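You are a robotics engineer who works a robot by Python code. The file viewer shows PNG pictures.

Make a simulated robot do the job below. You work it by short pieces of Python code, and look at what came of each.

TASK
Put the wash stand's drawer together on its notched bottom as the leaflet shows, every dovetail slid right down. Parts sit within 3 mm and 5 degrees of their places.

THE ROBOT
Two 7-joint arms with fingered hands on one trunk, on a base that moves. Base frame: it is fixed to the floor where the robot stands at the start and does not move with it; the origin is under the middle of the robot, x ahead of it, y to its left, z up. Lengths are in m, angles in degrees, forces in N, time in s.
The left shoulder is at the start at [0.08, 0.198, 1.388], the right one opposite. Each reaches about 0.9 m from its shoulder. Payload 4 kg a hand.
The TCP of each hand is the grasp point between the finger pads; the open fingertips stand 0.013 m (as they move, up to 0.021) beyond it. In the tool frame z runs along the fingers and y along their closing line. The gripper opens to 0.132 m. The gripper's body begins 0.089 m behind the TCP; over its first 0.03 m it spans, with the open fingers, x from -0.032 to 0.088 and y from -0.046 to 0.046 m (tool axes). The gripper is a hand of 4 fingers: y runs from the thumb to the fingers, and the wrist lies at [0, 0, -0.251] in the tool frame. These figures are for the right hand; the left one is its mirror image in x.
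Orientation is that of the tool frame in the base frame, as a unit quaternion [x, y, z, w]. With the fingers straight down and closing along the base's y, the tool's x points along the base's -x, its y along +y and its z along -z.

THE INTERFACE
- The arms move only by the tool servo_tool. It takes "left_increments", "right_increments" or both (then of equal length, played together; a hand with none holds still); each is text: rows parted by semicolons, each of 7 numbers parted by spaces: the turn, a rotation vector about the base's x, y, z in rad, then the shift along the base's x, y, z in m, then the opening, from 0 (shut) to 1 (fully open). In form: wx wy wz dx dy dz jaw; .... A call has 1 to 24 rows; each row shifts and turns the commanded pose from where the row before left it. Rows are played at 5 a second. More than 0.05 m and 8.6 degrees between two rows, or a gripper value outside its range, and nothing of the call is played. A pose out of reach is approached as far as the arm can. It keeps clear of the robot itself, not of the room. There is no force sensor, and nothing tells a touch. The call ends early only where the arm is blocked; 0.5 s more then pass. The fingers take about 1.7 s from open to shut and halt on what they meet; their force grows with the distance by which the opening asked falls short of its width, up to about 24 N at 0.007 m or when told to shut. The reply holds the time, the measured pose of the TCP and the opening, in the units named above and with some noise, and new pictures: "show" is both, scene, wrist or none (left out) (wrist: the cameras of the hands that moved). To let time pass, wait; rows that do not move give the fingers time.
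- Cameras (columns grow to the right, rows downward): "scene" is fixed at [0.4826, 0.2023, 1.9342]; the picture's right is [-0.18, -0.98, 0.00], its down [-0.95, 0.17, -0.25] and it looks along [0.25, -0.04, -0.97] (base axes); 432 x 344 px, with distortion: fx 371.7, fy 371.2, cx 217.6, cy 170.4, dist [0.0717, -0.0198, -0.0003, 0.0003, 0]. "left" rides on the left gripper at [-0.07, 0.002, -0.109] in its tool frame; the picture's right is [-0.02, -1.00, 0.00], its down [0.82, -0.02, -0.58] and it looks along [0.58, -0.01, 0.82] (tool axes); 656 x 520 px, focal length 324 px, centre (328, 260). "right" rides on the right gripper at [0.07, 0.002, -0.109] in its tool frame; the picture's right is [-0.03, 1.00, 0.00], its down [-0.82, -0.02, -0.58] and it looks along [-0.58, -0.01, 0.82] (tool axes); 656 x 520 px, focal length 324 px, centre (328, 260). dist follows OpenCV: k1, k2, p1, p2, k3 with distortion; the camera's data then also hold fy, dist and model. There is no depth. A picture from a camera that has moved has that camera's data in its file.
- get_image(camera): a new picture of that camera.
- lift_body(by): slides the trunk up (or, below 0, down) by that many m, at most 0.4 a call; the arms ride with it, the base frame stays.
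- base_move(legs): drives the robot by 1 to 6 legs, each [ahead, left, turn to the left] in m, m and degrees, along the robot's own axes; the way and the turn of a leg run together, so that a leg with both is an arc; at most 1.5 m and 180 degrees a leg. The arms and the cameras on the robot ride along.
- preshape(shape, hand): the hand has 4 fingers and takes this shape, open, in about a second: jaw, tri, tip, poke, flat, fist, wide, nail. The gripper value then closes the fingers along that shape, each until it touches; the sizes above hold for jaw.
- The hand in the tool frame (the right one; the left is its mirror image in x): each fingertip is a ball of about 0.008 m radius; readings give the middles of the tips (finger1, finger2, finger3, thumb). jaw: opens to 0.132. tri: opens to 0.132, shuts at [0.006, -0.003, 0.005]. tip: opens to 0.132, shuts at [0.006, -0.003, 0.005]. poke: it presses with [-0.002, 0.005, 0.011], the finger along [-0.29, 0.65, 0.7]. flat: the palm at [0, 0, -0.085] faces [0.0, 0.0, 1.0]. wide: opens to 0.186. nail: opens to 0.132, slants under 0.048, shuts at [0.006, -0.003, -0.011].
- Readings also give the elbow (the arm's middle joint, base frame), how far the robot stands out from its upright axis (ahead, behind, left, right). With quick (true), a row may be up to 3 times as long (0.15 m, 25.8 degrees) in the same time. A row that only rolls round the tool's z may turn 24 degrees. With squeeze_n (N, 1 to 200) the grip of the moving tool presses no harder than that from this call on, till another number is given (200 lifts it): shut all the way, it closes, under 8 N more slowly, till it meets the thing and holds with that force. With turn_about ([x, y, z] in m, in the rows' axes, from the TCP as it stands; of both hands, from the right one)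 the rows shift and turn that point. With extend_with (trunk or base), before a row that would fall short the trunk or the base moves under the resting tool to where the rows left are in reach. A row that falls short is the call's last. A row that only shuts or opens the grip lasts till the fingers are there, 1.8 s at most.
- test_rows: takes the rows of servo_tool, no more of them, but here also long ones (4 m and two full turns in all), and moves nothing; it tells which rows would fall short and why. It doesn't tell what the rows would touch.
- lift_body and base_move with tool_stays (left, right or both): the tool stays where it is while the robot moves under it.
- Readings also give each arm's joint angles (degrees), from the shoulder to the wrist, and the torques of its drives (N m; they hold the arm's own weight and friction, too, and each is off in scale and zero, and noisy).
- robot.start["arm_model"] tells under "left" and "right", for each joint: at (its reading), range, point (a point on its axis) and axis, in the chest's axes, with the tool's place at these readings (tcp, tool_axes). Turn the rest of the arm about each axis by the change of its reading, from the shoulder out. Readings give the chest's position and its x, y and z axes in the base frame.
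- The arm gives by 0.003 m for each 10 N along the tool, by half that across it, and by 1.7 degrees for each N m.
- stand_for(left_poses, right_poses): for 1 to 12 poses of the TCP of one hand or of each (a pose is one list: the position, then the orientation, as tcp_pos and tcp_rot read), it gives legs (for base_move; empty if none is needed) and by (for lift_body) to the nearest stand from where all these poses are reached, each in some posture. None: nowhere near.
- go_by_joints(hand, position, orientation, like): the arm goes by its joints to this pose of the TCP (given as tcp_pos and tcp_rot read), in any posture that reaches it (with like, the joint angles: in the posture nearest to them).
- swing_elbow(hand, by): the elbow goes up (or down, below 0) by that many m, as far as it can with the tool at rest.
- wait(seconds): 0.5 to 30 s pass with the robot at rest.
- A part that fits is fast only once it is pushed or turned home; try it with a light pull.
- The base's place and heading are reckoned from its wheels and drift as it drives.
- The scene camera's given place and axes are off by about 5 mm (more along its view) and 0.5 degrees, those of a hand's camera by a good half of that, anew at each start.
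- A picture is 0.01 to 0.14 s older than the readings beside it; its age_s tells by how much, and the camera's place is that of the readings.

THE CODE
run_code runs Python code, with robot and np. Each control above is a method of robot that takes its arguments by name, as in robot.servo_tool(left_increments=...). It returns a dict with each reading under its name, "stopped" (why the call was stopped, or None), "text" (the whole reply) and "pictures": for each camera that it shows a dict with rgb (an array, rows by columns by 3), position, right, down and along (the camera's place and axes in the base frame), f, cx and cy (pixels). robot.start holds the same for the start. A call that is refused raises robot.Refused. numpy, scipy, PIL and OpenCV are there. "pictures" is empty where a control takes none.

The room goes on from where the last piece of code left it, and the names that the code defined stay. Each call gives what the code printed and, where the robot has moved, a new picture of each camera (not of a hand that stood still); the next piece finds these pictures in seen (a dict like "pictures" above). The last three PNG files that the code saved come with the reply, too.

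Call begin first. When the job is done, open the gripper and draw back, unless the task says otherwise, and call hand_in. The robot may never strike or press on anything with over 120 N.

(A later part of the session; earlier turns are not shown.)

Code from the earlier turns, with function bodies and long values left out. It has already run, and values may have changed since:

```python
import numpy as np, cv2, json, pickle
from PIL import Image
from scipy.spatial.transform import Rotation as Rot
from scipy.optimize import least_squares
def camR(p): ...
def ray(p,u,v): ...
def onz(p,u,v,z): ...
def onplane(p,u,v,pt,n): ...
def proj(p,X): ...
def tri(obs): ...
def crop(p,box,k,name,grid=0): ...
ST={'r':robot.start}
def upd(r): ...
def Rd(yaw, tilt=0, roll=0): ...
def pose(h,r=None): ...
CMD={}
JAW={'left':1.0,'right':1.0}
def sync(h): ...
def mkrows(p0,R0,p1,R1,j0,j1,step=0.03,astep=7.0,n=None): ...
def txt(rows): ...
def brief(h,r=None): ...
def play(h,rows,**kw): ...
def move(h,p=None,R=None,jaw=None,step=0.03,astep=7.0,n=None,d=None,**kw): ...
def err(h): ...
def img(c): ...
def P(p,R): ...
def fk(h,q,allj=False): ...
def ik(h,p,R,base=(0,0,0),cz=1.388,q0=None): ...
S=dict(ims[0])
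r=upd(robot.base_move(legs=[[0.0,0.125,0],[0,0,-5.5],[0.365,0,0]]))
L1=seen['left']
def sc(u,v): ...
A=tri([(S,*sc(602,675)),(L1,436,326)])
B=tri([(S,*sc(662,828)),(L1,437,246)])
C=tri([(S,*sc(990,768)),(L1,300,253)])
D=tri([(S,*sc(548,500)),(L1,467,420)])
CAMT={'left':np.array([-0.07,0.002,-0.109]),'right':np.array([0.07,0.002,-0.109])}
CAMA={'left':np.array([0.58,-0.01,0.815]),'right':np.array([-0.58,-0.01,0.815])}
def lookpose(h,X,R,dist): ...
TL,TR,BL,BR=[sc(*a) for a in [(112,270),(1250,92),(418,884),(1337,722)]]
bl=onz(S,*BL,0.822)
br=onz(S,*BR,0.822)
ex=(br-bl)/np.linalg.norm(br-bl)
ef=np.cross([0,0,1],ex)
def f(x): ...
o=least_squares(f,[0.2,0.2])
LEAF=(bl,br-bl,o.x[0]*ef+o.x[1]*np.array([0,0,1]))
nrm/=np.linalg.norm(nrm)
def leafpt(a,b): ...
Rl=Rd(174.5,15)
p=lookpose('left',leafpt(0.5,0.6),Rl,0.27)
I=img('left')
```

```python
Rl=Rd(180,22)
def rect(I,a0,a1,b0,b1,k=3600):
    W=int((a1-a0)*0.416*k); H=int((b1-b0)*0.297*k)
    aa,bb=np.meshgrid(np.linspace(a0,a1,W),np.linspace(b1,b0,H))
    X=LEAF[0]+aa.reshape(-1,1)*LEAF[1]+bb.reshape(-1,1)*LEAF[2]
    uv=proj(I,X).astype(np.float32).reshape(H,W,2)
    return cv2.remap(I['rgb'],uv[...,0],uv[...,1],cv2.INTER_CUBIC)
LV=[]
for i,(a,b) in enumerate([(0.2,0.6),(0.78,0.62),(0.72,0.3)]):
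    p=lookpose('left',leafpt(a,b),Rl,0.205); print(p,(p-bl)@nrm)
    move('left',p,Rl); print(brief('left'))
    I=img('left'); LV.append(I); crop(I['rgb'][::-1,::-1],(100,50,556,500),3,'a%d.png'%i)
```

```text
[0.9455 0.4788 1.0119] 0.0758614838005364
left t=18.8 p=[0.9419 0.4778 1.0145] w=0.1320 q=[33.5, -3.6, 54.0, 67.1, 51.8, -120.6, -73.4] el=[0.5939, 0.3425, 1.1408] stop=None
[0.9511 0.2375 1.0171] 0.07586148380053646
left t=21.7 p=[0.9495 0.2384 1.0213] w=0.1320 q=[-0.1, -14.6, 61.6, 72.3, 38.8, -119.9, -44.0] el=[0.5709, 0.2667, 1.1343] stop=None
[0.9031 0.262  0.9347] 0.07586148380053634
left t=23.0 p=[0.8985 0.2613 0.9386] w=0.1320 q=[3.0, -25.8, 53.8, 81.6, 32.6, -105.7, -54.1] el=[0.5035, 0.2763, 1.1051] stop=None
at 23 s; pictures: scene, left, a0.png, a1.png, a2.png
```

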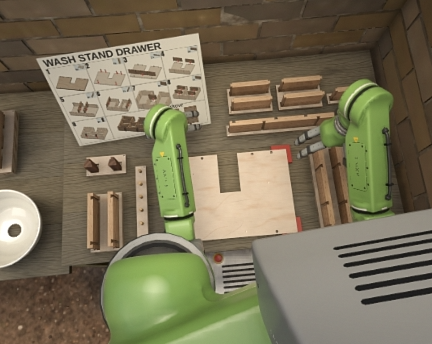

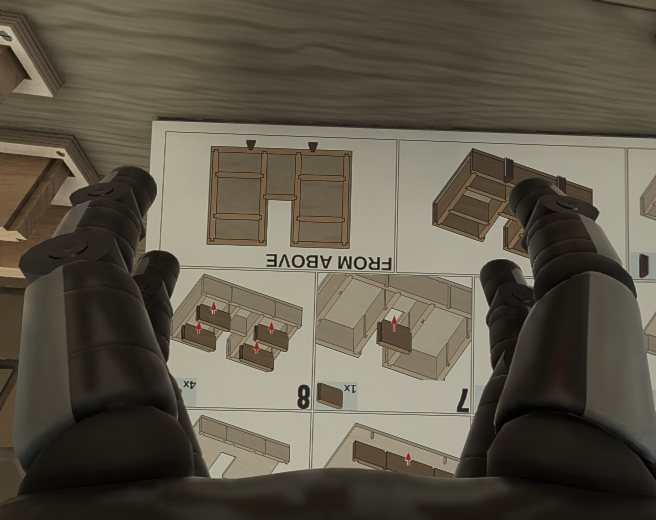

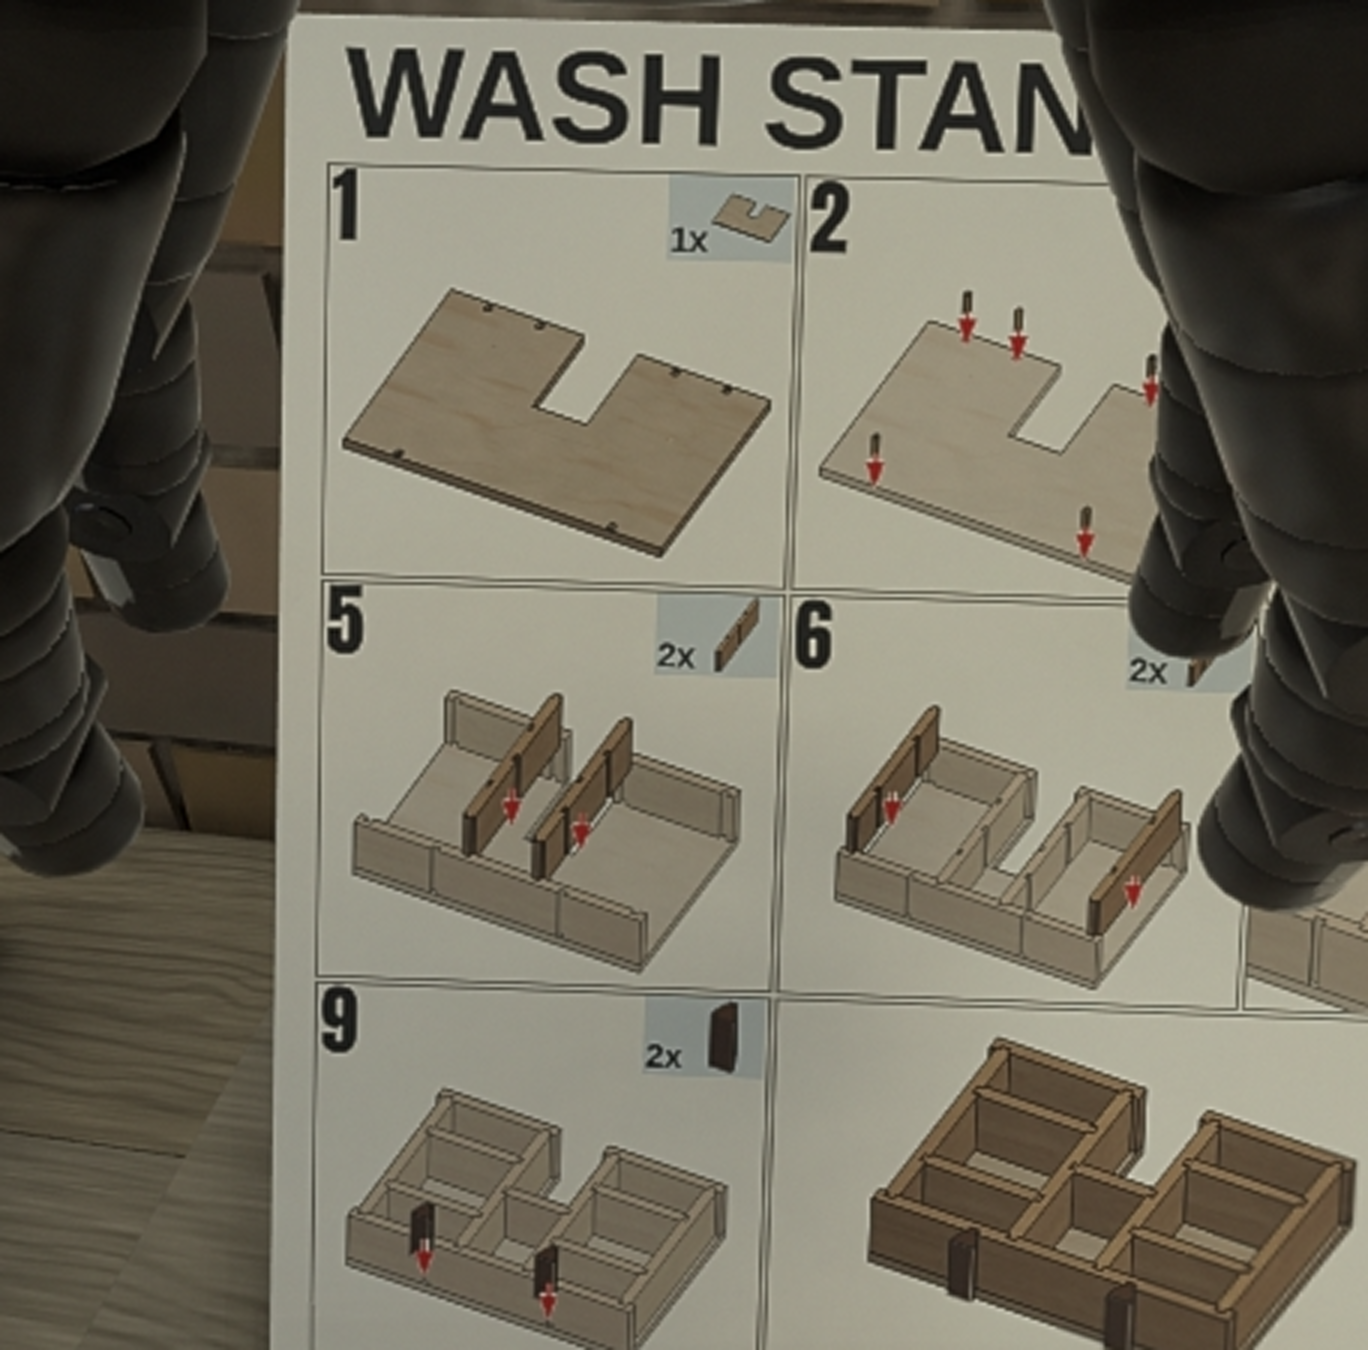

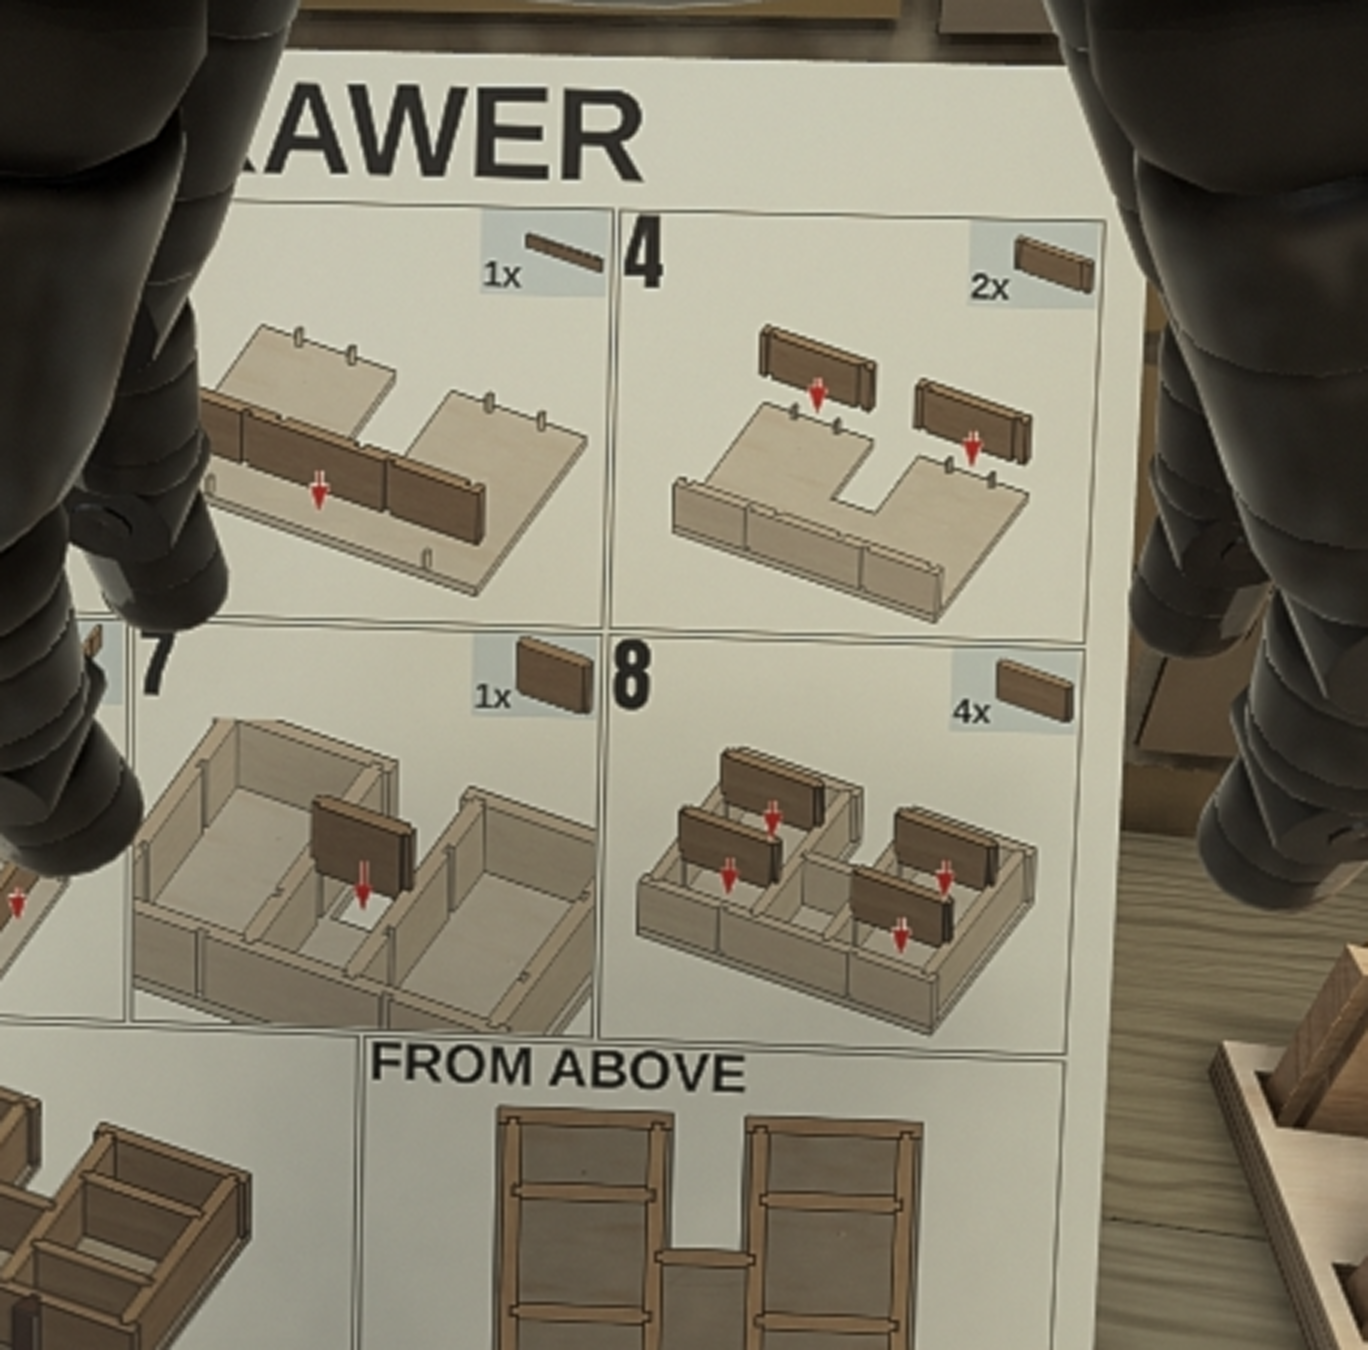

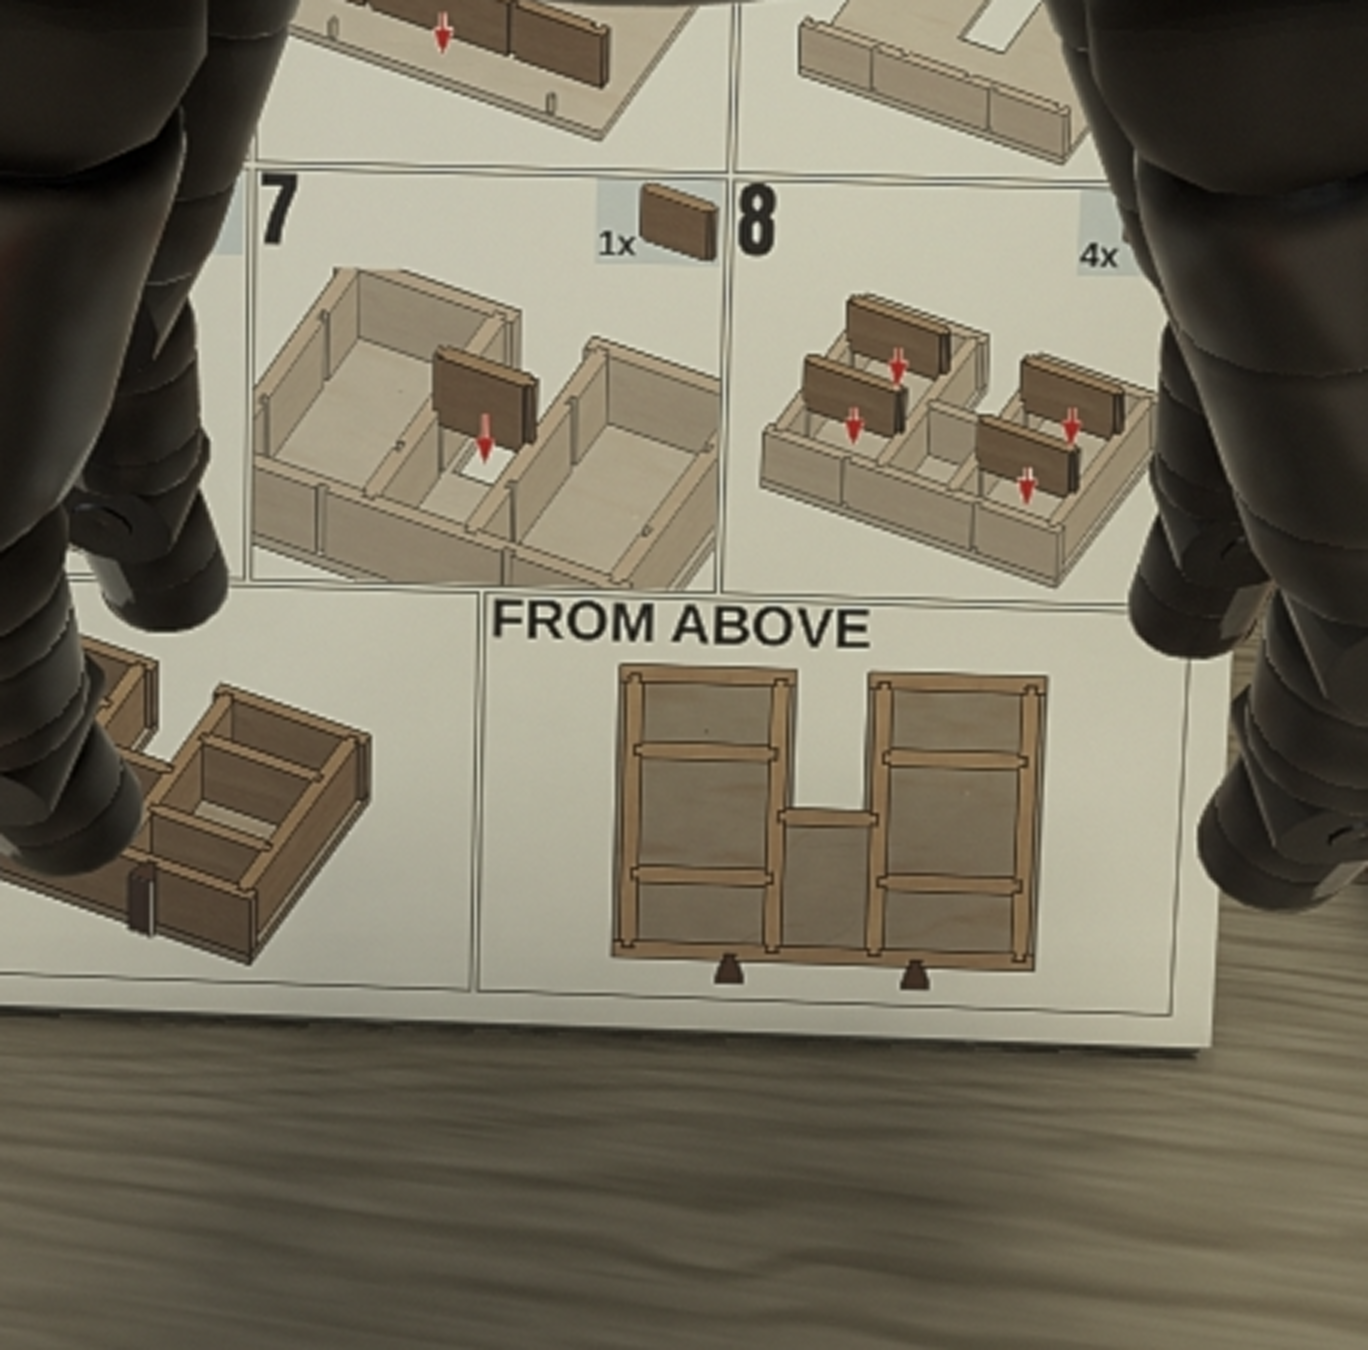

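```python
move('left',[0.80,0.25,1.0],Rd(174.5,0)); print(brief('left'),err('left'))
def rd(h,n=1):
    ps=[];qs=[]
    for i in range(n):
        r=robot.get_image(camera=h)
        ps.append(r.get(h+'_tcp_pos')); 
    return r
r=robot.get_image(camera='left'); print(r.keys()); print(r['text'])
for i in range(5):
    r=upd(robot.wait(seconds=0.5)); print(r['t'],r['left_tcp_pos'],r['left_tcp_rot'],r['chest position'])
for i in range(5):
    move('left',d=[0,0,0]); r=ST['r']; print(r['t'],r['left_tcp_pos'],r['left_tcp_rot'],err('left'))
for d in [[0.001,0,0]]*4+[[-0.001,0,0]]*4+[[0,0,-0.001]]*4:
    move('left',d=d); r=ST['r']; print(r['t'],r['left_tcp_pos'],r['left_tcp_rot'],err('left'))
```

```text
left t=24.4 p=[0.7989 0.2498 1.0013] w=0.1320 q=[0.9, -39.8, 84.7, 68.8, 61.3, -149.2, -29.8] el=[0.5026, 0.2735, 1.1637] stop=None (array([-1.1, -0.2,  1.3]), array([-0.14, -0.57, -0.12]))
dict_keys(['stopped', 'text', 'taken', 'pictures'])
taken
24.9 [0.7993, 0.25, 1.001] [0.999, -0.051, 0.003, 0.002] [0.3688, 0.0892, 1.3859]
25.4 [0.7993, 0.2499, 1.001] [0.999, -0.051, 0.003, 0.002] [0.3689, 0.0892, 1.3859]
25.9 [0.7993, 0.2499, 1.001] [0.999, -0.051, 0.003, 0.002] [0.3689, 0.0892, 1.3859]
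26.4 [0.7993, 0.2499, 1.001] [0.999, -0.051, 0.003, 0.002] [0.3689, 0.0891, 1.3859]
26.9 [0.7993, 0.2499, 1.001] [0.999, -0.051, 0.003, 0.002] [0.3689, 0.0892, 1.3859]
27.2 [0.7993, 0.2499, 1.001] [0.999, -0.051, 0.003, 0.002] (array([-0.7, -0.1,  1. ]), array([-0.25, -0.33, -0.34]))
27.5 [0.7993, 0.2499, 1.001] [0.999, -0.051, 0.003, 0.002] (array([-0.7, -0.1,  1. ]), array([-0.25, -0.33, -0.34]))
27.8 [0.7993, 0.2499, 1.001] [0.999, -0.051, 0.003, 0.002] (array([-0.7, -0.1,  1. ]), array([-0.25, -0.33, -0.34]))
28.1 [0.7993, 0.2499, 1.001] [0.999, -0.051, 0.003, 0.002] (array([-0.7, -0.1,  1. ]), array([-0.25, -0.33, -0.34]))
28.4 [0.7993, 0.2499, 1.001] [0.999, -0.051, 0.003, 0.002] (array([-0.7, -0.1,  1. ]), array([-0.25, -0.33, -0.34]))
28.7 [0.7993, 0.2499, 1.001] [0.999, -0.051, 0.003, 0.002] (array([-1.7, -0.1,  1. ]), array([-0.25, -0.33, -0.34]))
29.1 [0.8, 0.2511, 1.0021] [0.999, -0.051, 0.003, 0.002] (array([-2. ,  1.1,  2.1]), array([-0.25, -0.33, -0.34]))
29.5 [0.8001, 0.2512, 1.0025] [0.999, -0.051, 0.003, 0.002] (array([-2.9,  1.2,  2.5]), array([-0.25, -0.33, -0.34]))
29.9 [0.8018, 0.2501, 1.0018] [0.999, -0.051, 0.003, 0.002] (array([-2.2,  0.1,  1.8]), array([-0.25, -0.33, -0.34]))
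30.2 [0.8019, 0.2501, 1.0019] [0.999, -0.051, 0.003, 0.002] (array([-1.1,  0.1,  1.9]), array([-0.25, -0.33, -0.34]))
30.9 [0.7997, 0.2515, 1.0014] [0.999, -0.051, 0.003, 0.002] (array([-2.3,  1.5,  1.4]), array([-0.25, -0.33, -0.34]))
31.3 [0.7998, 0.2498, 1.001] [0.999, -0.05, 0.003, 0.002] (array([-1.2, -0.2,  1. ]), array([-0.25, -0.33, -0.23]))
32.0 [0.7983, 0.2511, 1.0014] [0.999, -0.051, 0.003, 0.002] (array([-1.7,  1.1,  1.4]), array([-0.25, -0.33, -0.34]))
32.2 [0.7983, 0.2512, 1.0013] [0.999, -0.051, 0.003, 0.002] (array([-1.7,  1.2,  2.3]), array([-0.25, -0.33, -0.34]))
32.7 [0.7969, 0.2511, 1.0004] [0.999, -0.05, 0.003, 0.002] (array([-3.1,  1.1,  2.4]), array([-0.25, -0.33, -0.23]))
33.2 [0.7973, 0.25, 0.9987] [0.999, -0.051, 0.003, 0.002] (array([-2.7,  0. ,  1.7]), array([-0.25, -0.33, -0.34]))
33.7 [0.7992, 0.2505, 0.9967] [0.999, -0.051, 0.003, 0.002] (array([-0.8,  0.5,  0.7]), array([-0.25, -0.33, -0.34]))
at 34 s; pictures: scene, left
```

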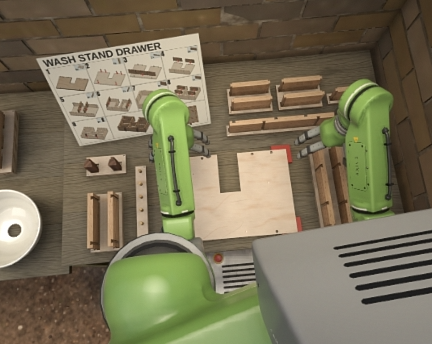

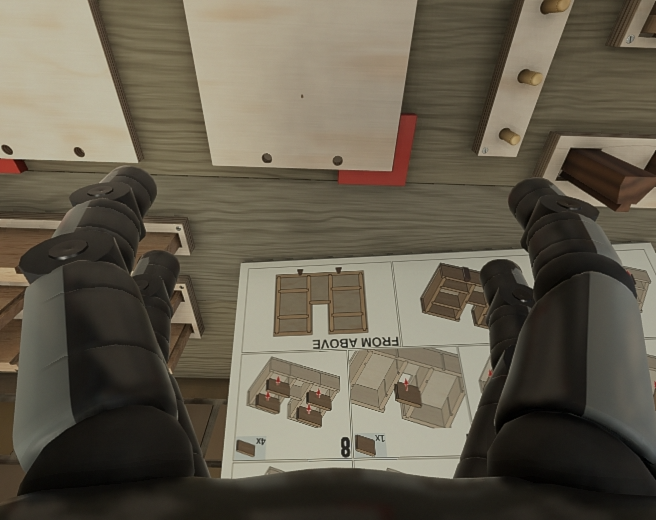

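```python
lib4=r'''
ANG={'left':np.array([-185.5,0,0.]),'right':np.array([-5.6,0,0.])}
def base():
    r=ST['r']; c=r['chest position']; return (c[0],c[1],r['robot x, y, heading'][2]),c[2]
def check(h,p,ang,n=6):
    p0,_=CMD[h]; a0=ANG[h]; q=np.array(ST['r'][h+'_joint angles']); b,cz=base(); worst=0
    for s in np.linspace(0,1,n+1)[1:]:
        q,e=ik(h,p0+(np.array(p)-p0)*s,Rd(*(a0+(np.array(ang)-a0)*s)),b,cz,q); worst=max(worst,e)
    return worst,q
def goto(h,p=None,yaw=None,tilt=None,roll=None,jaw=None,step=0.03,astep=7.0,chk=True,d=None,**kw):
    p0,R0=CMD[h]; a0=ANG[h].copy()
    a1=np.array([a0[i] if v is None else v for i,v in enumerate((yaw,tilt,roll))],float)
    p1=p0.copy() if p is None else np.array(p,float)
    if d is not None: p1=p1+np.array(d,float)
    n=max(1,int(np.ceil(np.linalg.norm(p1-p0)/step-1e-9)),int(np.ceil(np.linalg.norm(a1-a0)/astep-1e-9)))
    if chk:
        w,q=check(h,p1,a1,max(2,min(n,8)))
        if w>3: print('NOT REACHABLE',h,p1,a1,round(w,1),np.round(q)); return False
    if jaw is not None: JAW[h]=jaw
    rows=[]; Rp=R0
    for s in np.linspace(0,1,n+1)[1:]:
        Rn=Rd(*(a0+(a1-a0)*s)); rows.append(list((Rn*Rp.inv()).as_rotvec())+list((p1-p0)/n)+[JAW[h]]); Rp=Rn
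    r,ok=play(h,rows,**kw)
    if ok: CMD[h]=(p1,Rp); ANG[h]=a1
    return ok
def rest(t=0.5): return upd(robot.wait(seconds=t))
def snap(c,n=1,wait=True):
    if wait: rest()
    ims=[img(c) for i in range(n)]
    I=dict(ims[-1])
    if n>1:
        I['rgb']=np.mean([i['rgb'] for i in ims],0).round().astype(np.uint8)
        for k in ('position','right','down','along'): I[k]=np.mean([i[k] for i in ims],0)
    I['cam']=c; I['read']={k:v for k,v in ST['r'].items() if k not in('pictures','text','arm_model')}
    return I
def sheet(Is,name,cols=3,k=1.0):
    ims=[cv2.resize(i['rgb'] if isinstance(i,dict) else i,None,fx=k,fy=k,interpolation=cv2.INTER_AREA if k<1 else cv2.INTER_CUBIC) for i in Is]
    while len(ims)%cols: ims.append(np.zeros_like(ims[0]))
    Image.fromarray(np.vstack([np.hstack(ims[i:i+cols]) for i in range(0,len(ims),cols)])).save(name)
'''
exec(lib4)
r=upd(robot.preshape(shape='wide',hand='left')); print(r['left_fingertips'])
CAL={'left':[],'right':[]}
views=[([0.72,0.22,0.96],-185,0,0),([0.62,0.15,1.02],-185,0,0),([0.70,0.18,0.98],-230,0,0),([0.70,0.22,0.97],-140,0,0),([0.70,0.2,1.0],-95,0,0),([0.72,0.2,0.98],-50,-15,0),([0.70,0.2,1.04],-5,-30,0),([0.66,0.22,0.94],-5,-30,0),([0.78,0.2,0.95],-5,-25,0)]
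for p,y,t,ro in views:
    if goto('left',p,y,t,ro):
        CAL['left'].append(snap('left',2)); print(brief('left'),err('left'))
sheet(CAL['left'],'a.png',3,0.9)
```

```text
[[-0.0181, 0.1021, -0.0124], [0.0179, 0.1015, -0.0124], [0.0183, -0.1023, -0.012], [-0.0179, -0.1012, -0.0139]]
left t=37.1 p=[0.7186 0.219  0.9618] w=0.1853 q=[-7.5, -55.8, 77.5, 87.9, 54.6, -140.7, -27.5] el=[0.4233, 0.2907, 1.146] stop=None (array([-1.4, -1. ,  1.8]), array([-0.12, -0.22, -0.16]))
left t=39.1 p=[0.6183 0.1509 1.0196] w=0.1853 q=[-34.6, -67.6, 78.2, 108.0, 75.0, -164.8, 20.1] el=[0.3977, 0.3363, 1.1561] stop=None (array([-1.7,  0.9, -0.4]), array([-0.12, -0.11, -0.27]))
left t=41.5 p=[0.6965 0.1812 0.9819] w=0.1853 q=[-17.2, -47.9, 66.8, 99.7, 75.2, -164.9, -41.9] el=[0.4312, 0.2937, 1.1229] stop=None (array([-3.5,  1.2,  1.9]), array([-0.15, -0.06,  0.1 ]))
left t=45.1 p=[0.6969 0.2199 0.9717] w=0.1853 q=[-8.5, -60.5, 78.2, 93.1, 56.7, -143.7, 20.8] el=[0.4086, 0.2945, 1.1496] stop=None (array([-3.1, -0.1,  1.7]), array([-0.11, -0.04, -0.01]))
left t=47.4 p=[0.6969 0.1996 1.0018] w=0.1853 q=[-13.5, -66.2, 90.6, 88.6, 60.6, -148.9, 75.0] el=[0.4194, 0.2962, 1.1663] stop=None (array([-3.1, -0.4,  1.8]), array([0.33, 0.15, 0.06]))
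left t=49.7 p=[0.7193 0.1994 0.9818] w=0.1853 q=[-2.3, -57.8, 68.2, 106.4, 59.8, -133.8, 101.2] el=[0.3922, 0.2882, 1.116] stop=None (array([-0.7, -0.6,  1.8]), array([ 0.07,  0.39, -0.01]))
left t=51.9 p=[0.6984 0.2006 1.0412] w=0.1853 q=[-26.6, -62.7, 51.0, 135.7, 27.3, -119.5, 153.3] el=[0.3409, 0.3597, 1.119] stop=None (array([-1.6,  0.6,  1.2]), array([-0.14,  0.07,  0.21]))
left t=54.3 p=[0.6585 0.2197 0.9413] w=0.1853 q=[-30.0, -65.3, 28.5, 137.0, 10.7, -88.5, 147.6] el=[0.2841, 0.4085, 1.1401] stop=None (array([-1.5, -0.3,  1.3]), array([-0.14,  0.07,  0.21]))
left t=56.8 p=[0.7774 0.2002 0.9509] w=0.1853 q=[-12.8, -43.1, 44.5, 114.3, 30.9, -111.7, 138.5] el=[0.3967, 0.3031, 1.0789] stop=None (array([-2.6,  0.2,  0.9]), array([-0.07,  0.16,  0.05]))
at 57 s; pictures: scene, left, a.png
```

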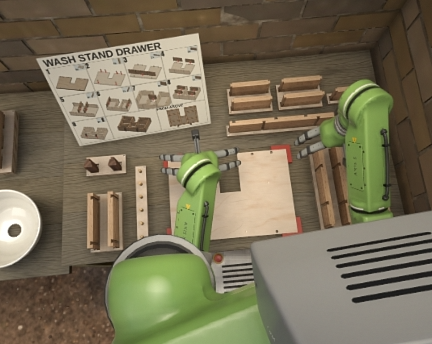

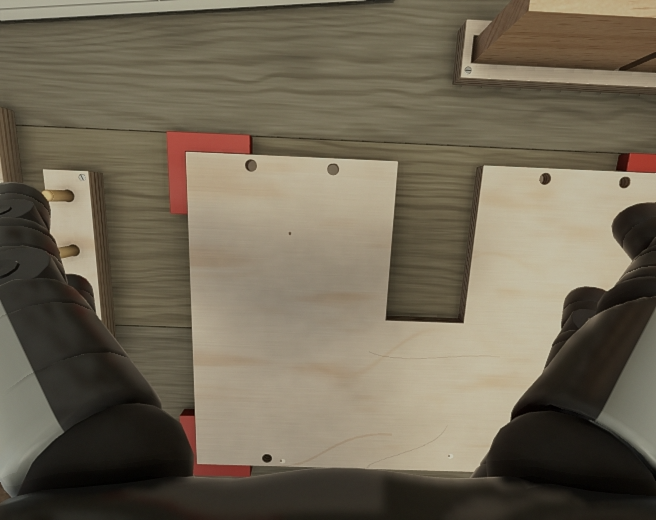

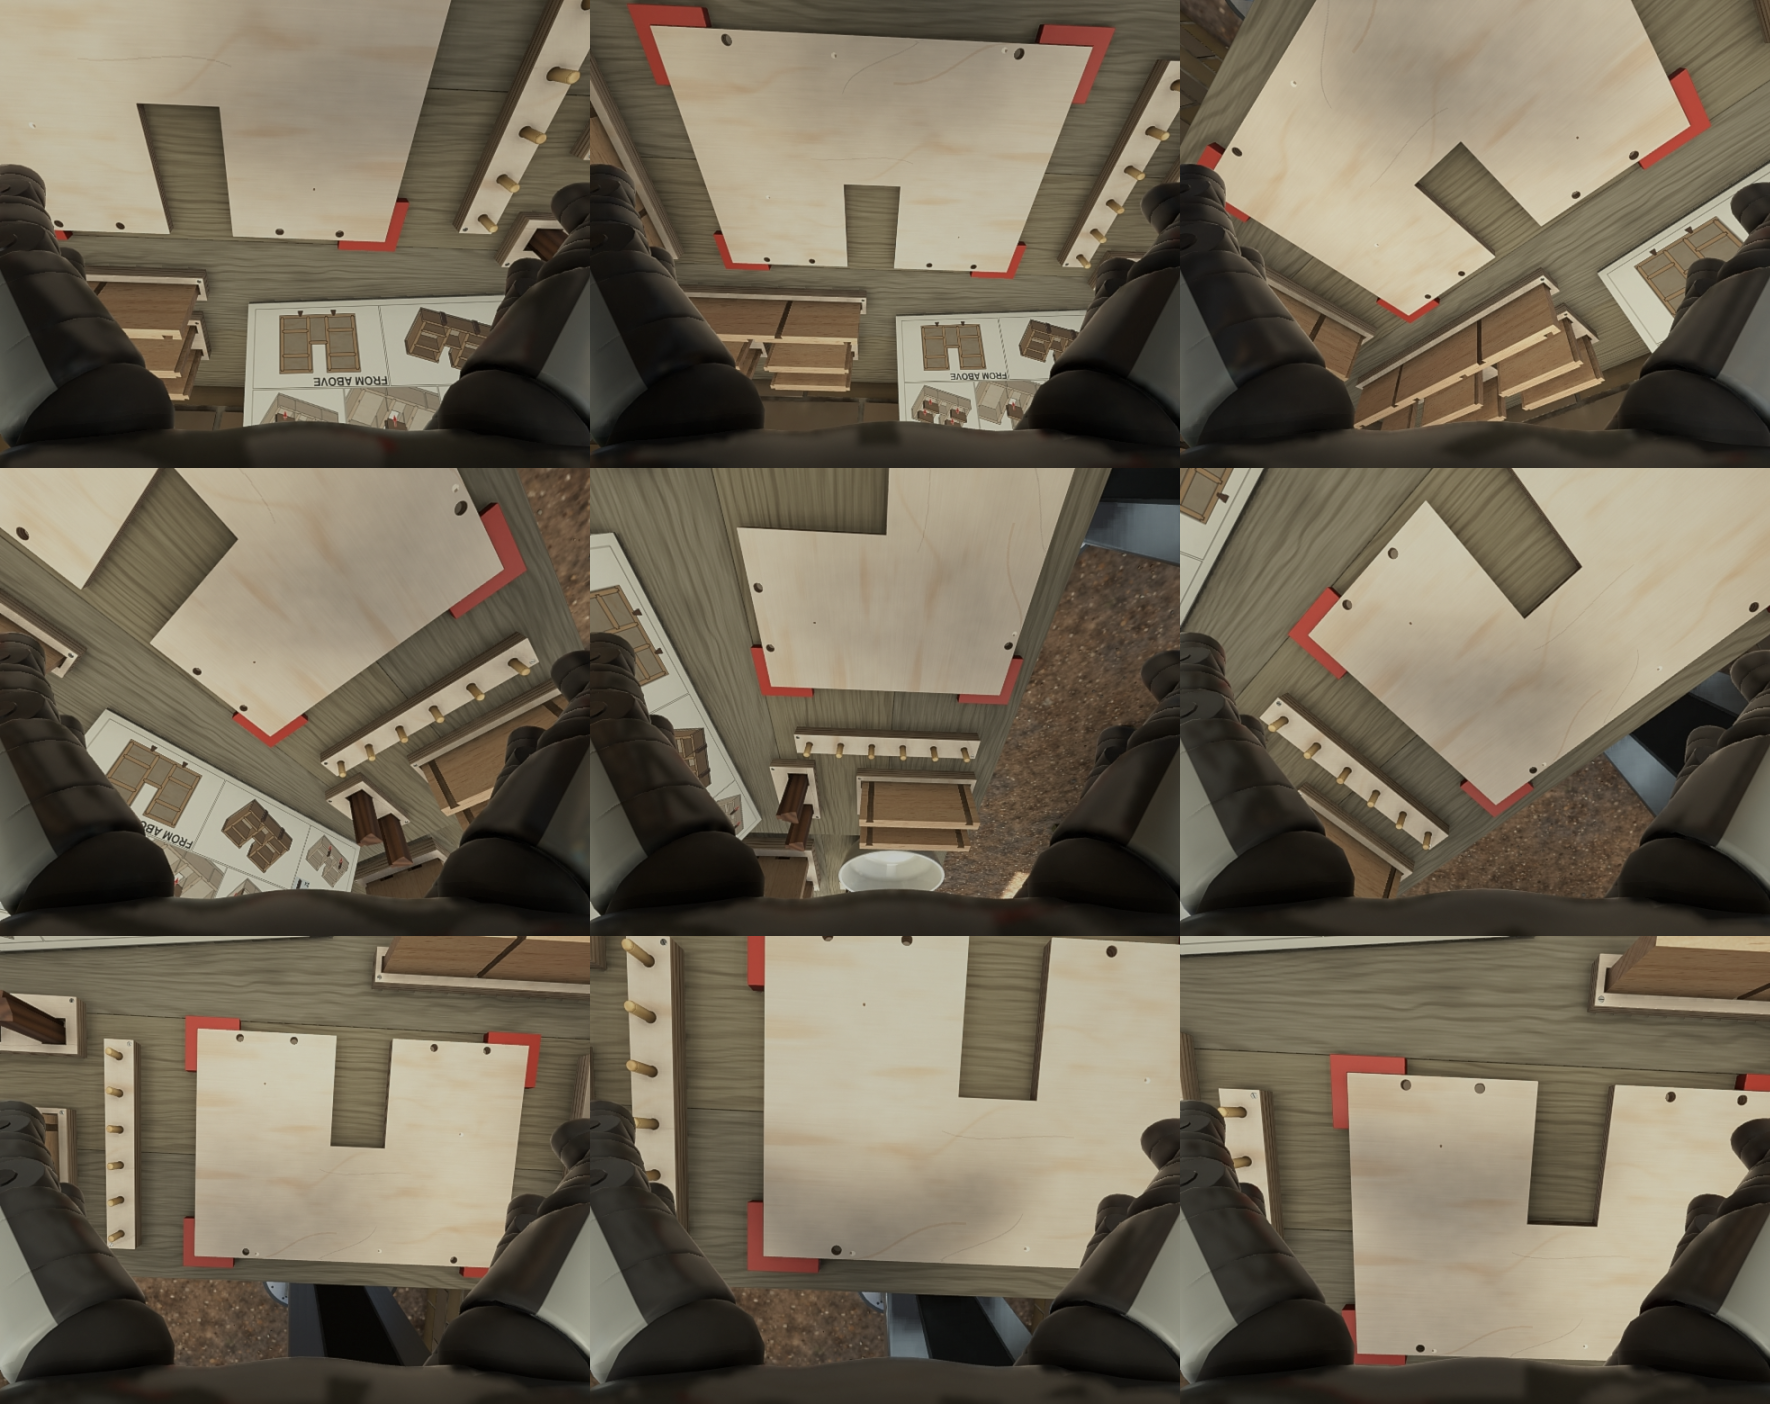

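```python
goto('left',[0.74,0.33,1.03],-95,0,0); goto('left',[0.74,0.46,1.03],-185,0,0); print(brief('left'))
r=upd(robot.preshape(shape='wide',hand='right'))
sync('right'); 
views=[([0.70,0.0,0.98],-5.6,0,0),([0.61,0.08,1.02],-5.6,0,0),([0.68,0.05,0.98],40,0,0),([0.68,0.03,0.97],-50,0,0),([0.68,0.05,1.0],85,0,0),([0.70,0.03,0.98],130,15,0),([0.70,0.03,1.04],175,30,0),([0.66,0.02,0.94],175,30,0),([0.76,0.04,0.96],175,25,0)]
for p,y,t,ro in views:
    if goto('right',p,y,t,ro):
        CAL['right'].append(snap('right',2)); print(brief('right'),err('right'))
sheet(CAL['right'],'a.png',3,0.9)
```

```text
STOPPED stopped in row 6 (left hand): the arm was blocked (arm near the robot's body); the commanded pose is now the measured one
t: 58.7
left_tcp_pos: [0.766, 0.2406, 0.9756]
left_tcp_rot: [0.271, 0.95, -0.04, 0.147]
left_width: 0.1853
left_shape: wide
left_fingertips: [[-0.0181, 0.1021, -0.0124], [0.0179, 0.1015, -0.0124], [0.0183, -0.1023, -0.012], [-0.0179, -0.1012, -0.0139]]
left_joint angles: [5.9, -43.4, 55.1, 109.7, 59.5, -134.6, 111.8]
left_joint torques: [-0.05, 2.53, 7.66, 6.64, 0.21, 0.48, 0.1]
left_elbow: [0.421
NOT REACHABLE left [0.74 0.46 1.03] [-185.    0.    0.] 12.6 [  39.  -42.   95.   65.   74. -164.  -54.]
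left t=58.7 p=[0.766  0.2406 0.9756] w=0.1853 q=[5.9, -43.4, 55.1, 109.7, 59.5, -134.6, 111.8] el=[0.4215, 0.2772, 1.0923] stop=stopped in row 6 (left hand): the arm was blocked (arm near the robot's body); the commanded pose is now the measured one
right t=61.7 p=[ 0.7004 -0.0007  0.9813] w=0.1854 q=[-28.5, -46.8, 80.9, 80.4, 116.5, 152.0, 54.9] el=[0.428, -0.1132, 1.1387] stop=None (array([ 0.4, -0.7,  1.3]), array([-0.01, -0.23, -0.13]))
right t=63.8 p=[0.6113 0.0813 1.021 ] w=0.1854 q=[-52.6, -55.8, 88.2, 85.8, 105.7, 164.0, 68.3] el=[0.4147, -0.1292, 1.1594] stop=None (array([1.3, 1.3, 1. ]), array([-0.01, -0.23, -0.13]))
right t=66.1 p=[0.6806 0.0522 0.9795] w=0.1854 q=[-38.8, -48.0, 84.3, 75.0, 122.6, 144.9, 25.5] el=[0.4304, -0.112, 1.1552] stop=None (array([ 0.6,  2.2, -0.5]), array([ 0.11,  0.04, -0.12]))
right t=69.7 p=[0.6813 0.0307 0.9702] w=0.1853 q=[-35.5, -42.0, 70.2, 86.3, 116.3, 152.5, 105.9] el=[0.4261, -0.116, 1.127] stop=None (array([1.3, 0.7, 0.2]), array([0.1 , 0.21, 0.2 ]))
right t=74.6 p=[0.6797 0.0505 1.0003] w=0.1853 q=[-39.1, -49.6, 89.5, 73.5, 117.8, 150.3, -23.7] el=[0.4367, -0.1129, 1.1659] stop=None (array([-0.3,  0.5,  0.3]), array([-0.23,  0.25,  0.06]))
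right t=76.9 p=[0.7015 0.0316 0.9825] w=0.1853 q=[-45.8, -50.5, 88.2, 70.6, 112.1, 137.5, -56.8] el=[0.4285, -0.1133, 1.1645] stop=None (array([1.5, 1.6, 2.5]), array([ 0.03,  0.02, -0.03]))
right t=79.3 p=[0.7008 0.0286 1.0401] w=0.1853 q=[-52.4, -60.8, 76.9, 105.2, 112.2, 125.5, -90.9] el=[0.3844, -0.1612, 1.1295] stop=None (array([ 0.8, -1.4,  0.1]), array([ 0.06, -0.05, -0.09]))
right t=81.6 p=[0.6601 0.0187 0.9406] w=0.1853 q=[-59.2, -59.9, 55.0, 110.6, 120.1, 108.1, -69.6] el=[0.3571, -0.2153, 1.1091] stop=None (array([ 0.1, -1.3,  0.6]), array([-0.03, -0.05,  0.24]))
right t=83.4 p=[0.7615 0.0386 0.9626] w=0.1853 q=[-41.2, -41.3, 63.4, 92.0, 125.4, 115.9, -92.3] el=[0.4157, -0.1238, 1.0987] stop=None (array([ 1.5, -1.4,  2.6]), array([-0.11, -0.09,  0.16]))
at 83 s; pictures: scene, right, left, a.png
```

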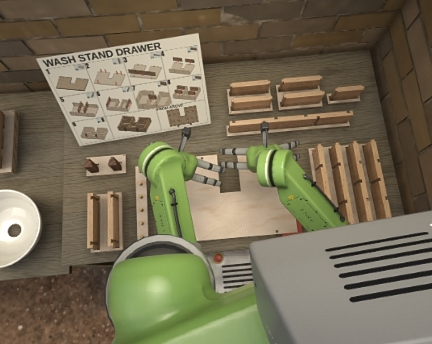

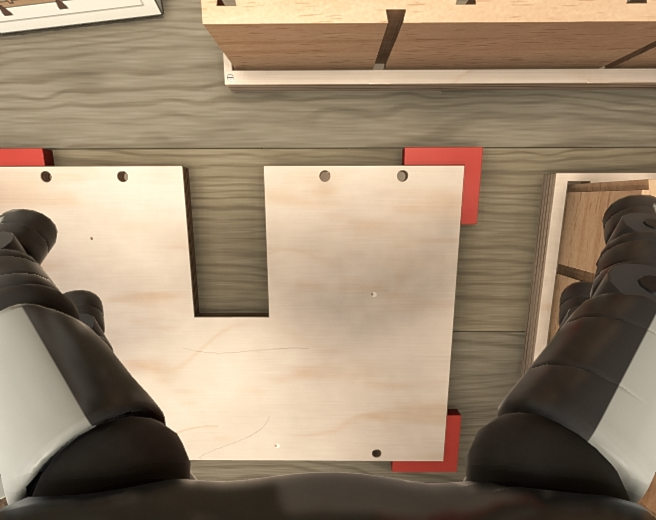

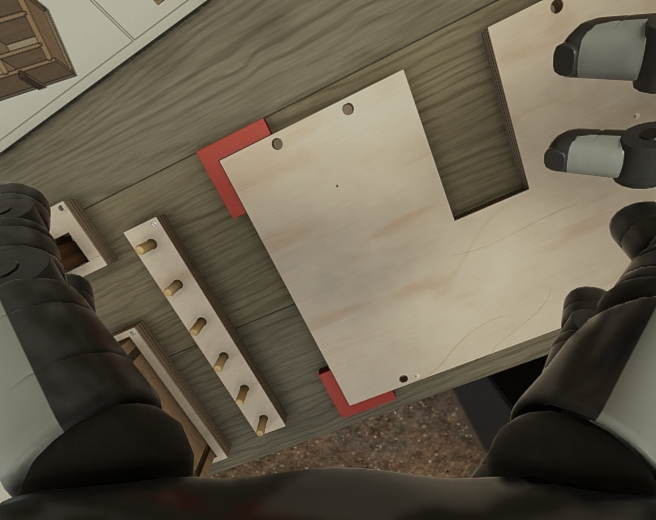

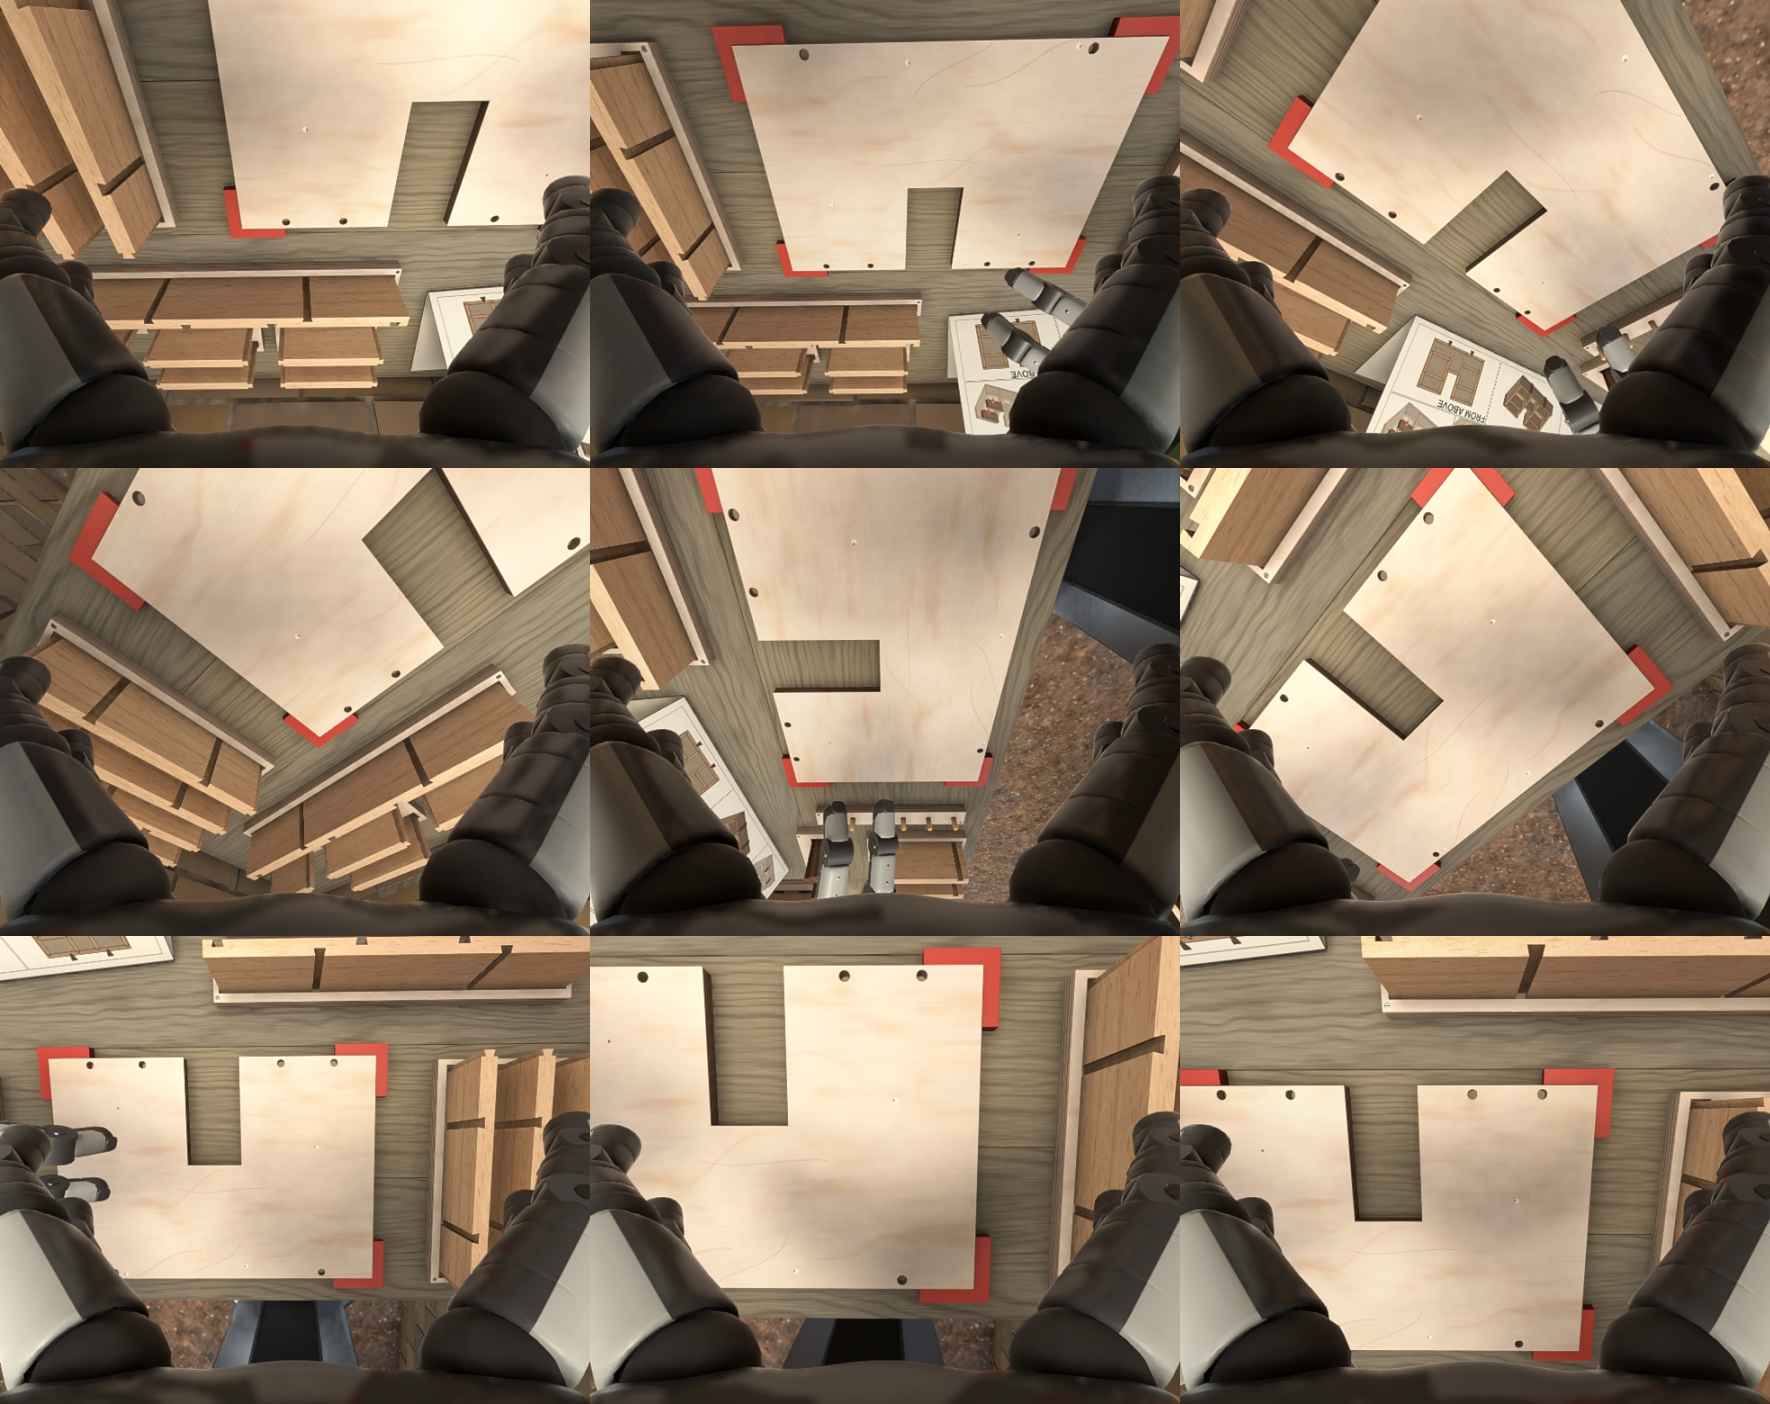

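```python
lib5=r'''
from scipy.ndimage import map_coordinates, gaussian_filter1d
class Stop(Exception): pass
def angs_from(R,near):
    e=(R*Rot.from_quat([0,1,0,0]).inv()).as_euler('ZYX',degrees=True)
    a=np.array([e[0],e[1],-e[2]]); a[0]+=360*np.round((near[0]-a[0])/360); return a
def sync(h):
    CMD[h]=pose(h); ANG[h]=angs_from(CMD[h][1],ANG[h])
_goto=goto
def goto(h,*a,**k):
    if not _goto(h,*a,**k): raise Stop('move failed')
    return True
CC={'left':np.zeros(9),'right':np.zeros(9)}
def cor(I,c=None):
    if I.get('cor') or I['cam']=='scene': return I
    c=CC[I['cam']] if c is None else c
    R0=camR(I); U,_,V=np.linalg.svd(R0); R0=U@V
    R=R0@Rot.from_rotvec(c[3:6]).as_matrix()
    J=dict(I); J['position']=np.array(I['position'])+R0@c[:3]; J['right'],J['down'],J['along']=R.T
    J['f']=I['f']+c[6]; J['cx']=I['cx']-.5+c[7]; J['cy']=I['cy']-.5+c[8]; J['cor']=True; J['raw']={k:I[k] for k in ('position','right','down','along','f','cx','cy','cam')}
    return J
def gray(I):
    if 'g' not in I: I['g']=I['rgb'].astype(np.float32)@np.array([.25,.45,.3],np.float32)
    return I['g']
def findedge(g,uv,nrm,rng,pol,tw=1):
    # uv Nx2, nrm Nx2; pol=+1: brighter along nrm, -1 darker along nrm, 0 either
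    s=np.arange(-rng-2,rng+2.01,0.25); tg=np.stack([-nrm[:,1],nrm[:,0]],1)
    pr=0
    for t in np.arange(-tw,tw+.1,1.0):
        pts=uv[:,None,:]+s[None,:,None]*nrm[:,None,:]+t*tg[:,None,:]
        pr=pr+map_coordinates(g,[pts[...,1],pts[...,0]],order=1,mode='nearest')
    pr=pr/(2*tw+1)
    d=gaussian_filter1d(pr,2.5,axis=1,order=1)*4
    pol=np.broadcast_to(np.array(pol,float),(len(uv),))[:,None]
    d=np.where(pol==0,np.abs(d),d*pol); d[:,:7]=-1e3; d[:,-7:]=-1e3
    i=np.clip(d.argmax(1),8,len(s)-9); k=np.arange(len(i))
    a,b,c=d[k,i-1],d[k,i],d[k,i+1]
    off=s[i]+0.25*np.clip(0.5*(a-c)/(a-2*b+c-1e-9),-1,1)
    good=(b>=a)&(b>=c)
    return off,np.where(good,b,0),pr[k,np.clip(i-8,0,len(s)-1)],pr[k,np.clip(i+8,0,len(s)-1)]
def Rz(a):
    a=np.radians(a); return np.array([[np.cos(a),-np.sin(a),0],[np.sin(a),np.cos(a),0],[0,0,1]])
'''
exec(lib5)
for h in('left','right'): sync(h); print(h,ANG[h],(Rd(*ANG[h])*CMD[h][1].inv()).magnitude())
# first guess from right view 6 / left view 6
I=cor(CAL['left'][1]); k=1/0.9
pts=dict(NR=(650-590,26),NL=(1092-590,46),FR=(731-590,263),FL=(1006-590,271),nR=(844-590,184),nL=(900-590,186),hNR=(726-590,39),hNL=(1019-590,53),h1=(766-590,259),h2=(812-590,261),h3=(929-590,265),h4=(973-590,266))
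G={n:onz(I,a[0]*k,a[1]*k,0.832) for n,a in pts.items()}
c0=(G['NR']+G['NL']+G['FR']+G['FL'])/4; d=G['NL']-G['NR']+G['FL']-G['FR']; a0=np.degrees(np.arctan2(-d[0],d[1])); print(c0,a0)
for n in G: print(n,(G[n]-c0)@Rz(a0))
```

```text
left [-31.8771 -17.5319  -0.2209] 2.0969355746610599e-16
right [175.2082  25.099   -0.108 ] 2.922482190232675e-16
[0.6812 0.1306 0.832 ] -5.8114310556459206
NR [-0.1302 -0.1846  0.    ]
NL [-0.13    0.1866  0.    ]
FR [ 0.1302 -0.1879  0.    ]
FL [0.13   0.1859 0.    ]
nR [ 0.0074 -0.0305  0.    ]
nL [ 0.0074  0.0319 -0.    ]
hNR [-0.1235 -0.1242  0.    ]
hNL [-0.1227  0.126   0.    ]
h1 [ 0.1212 -0.1393  0.    ]
h2 [ 0.1223 -0.0784  0.    ]
h3 [0.1233 0.079  0.    ]
h4 [0.1227 0.1388 0.    ]
at 83 s; pictures: none, as the robot has not moved
```

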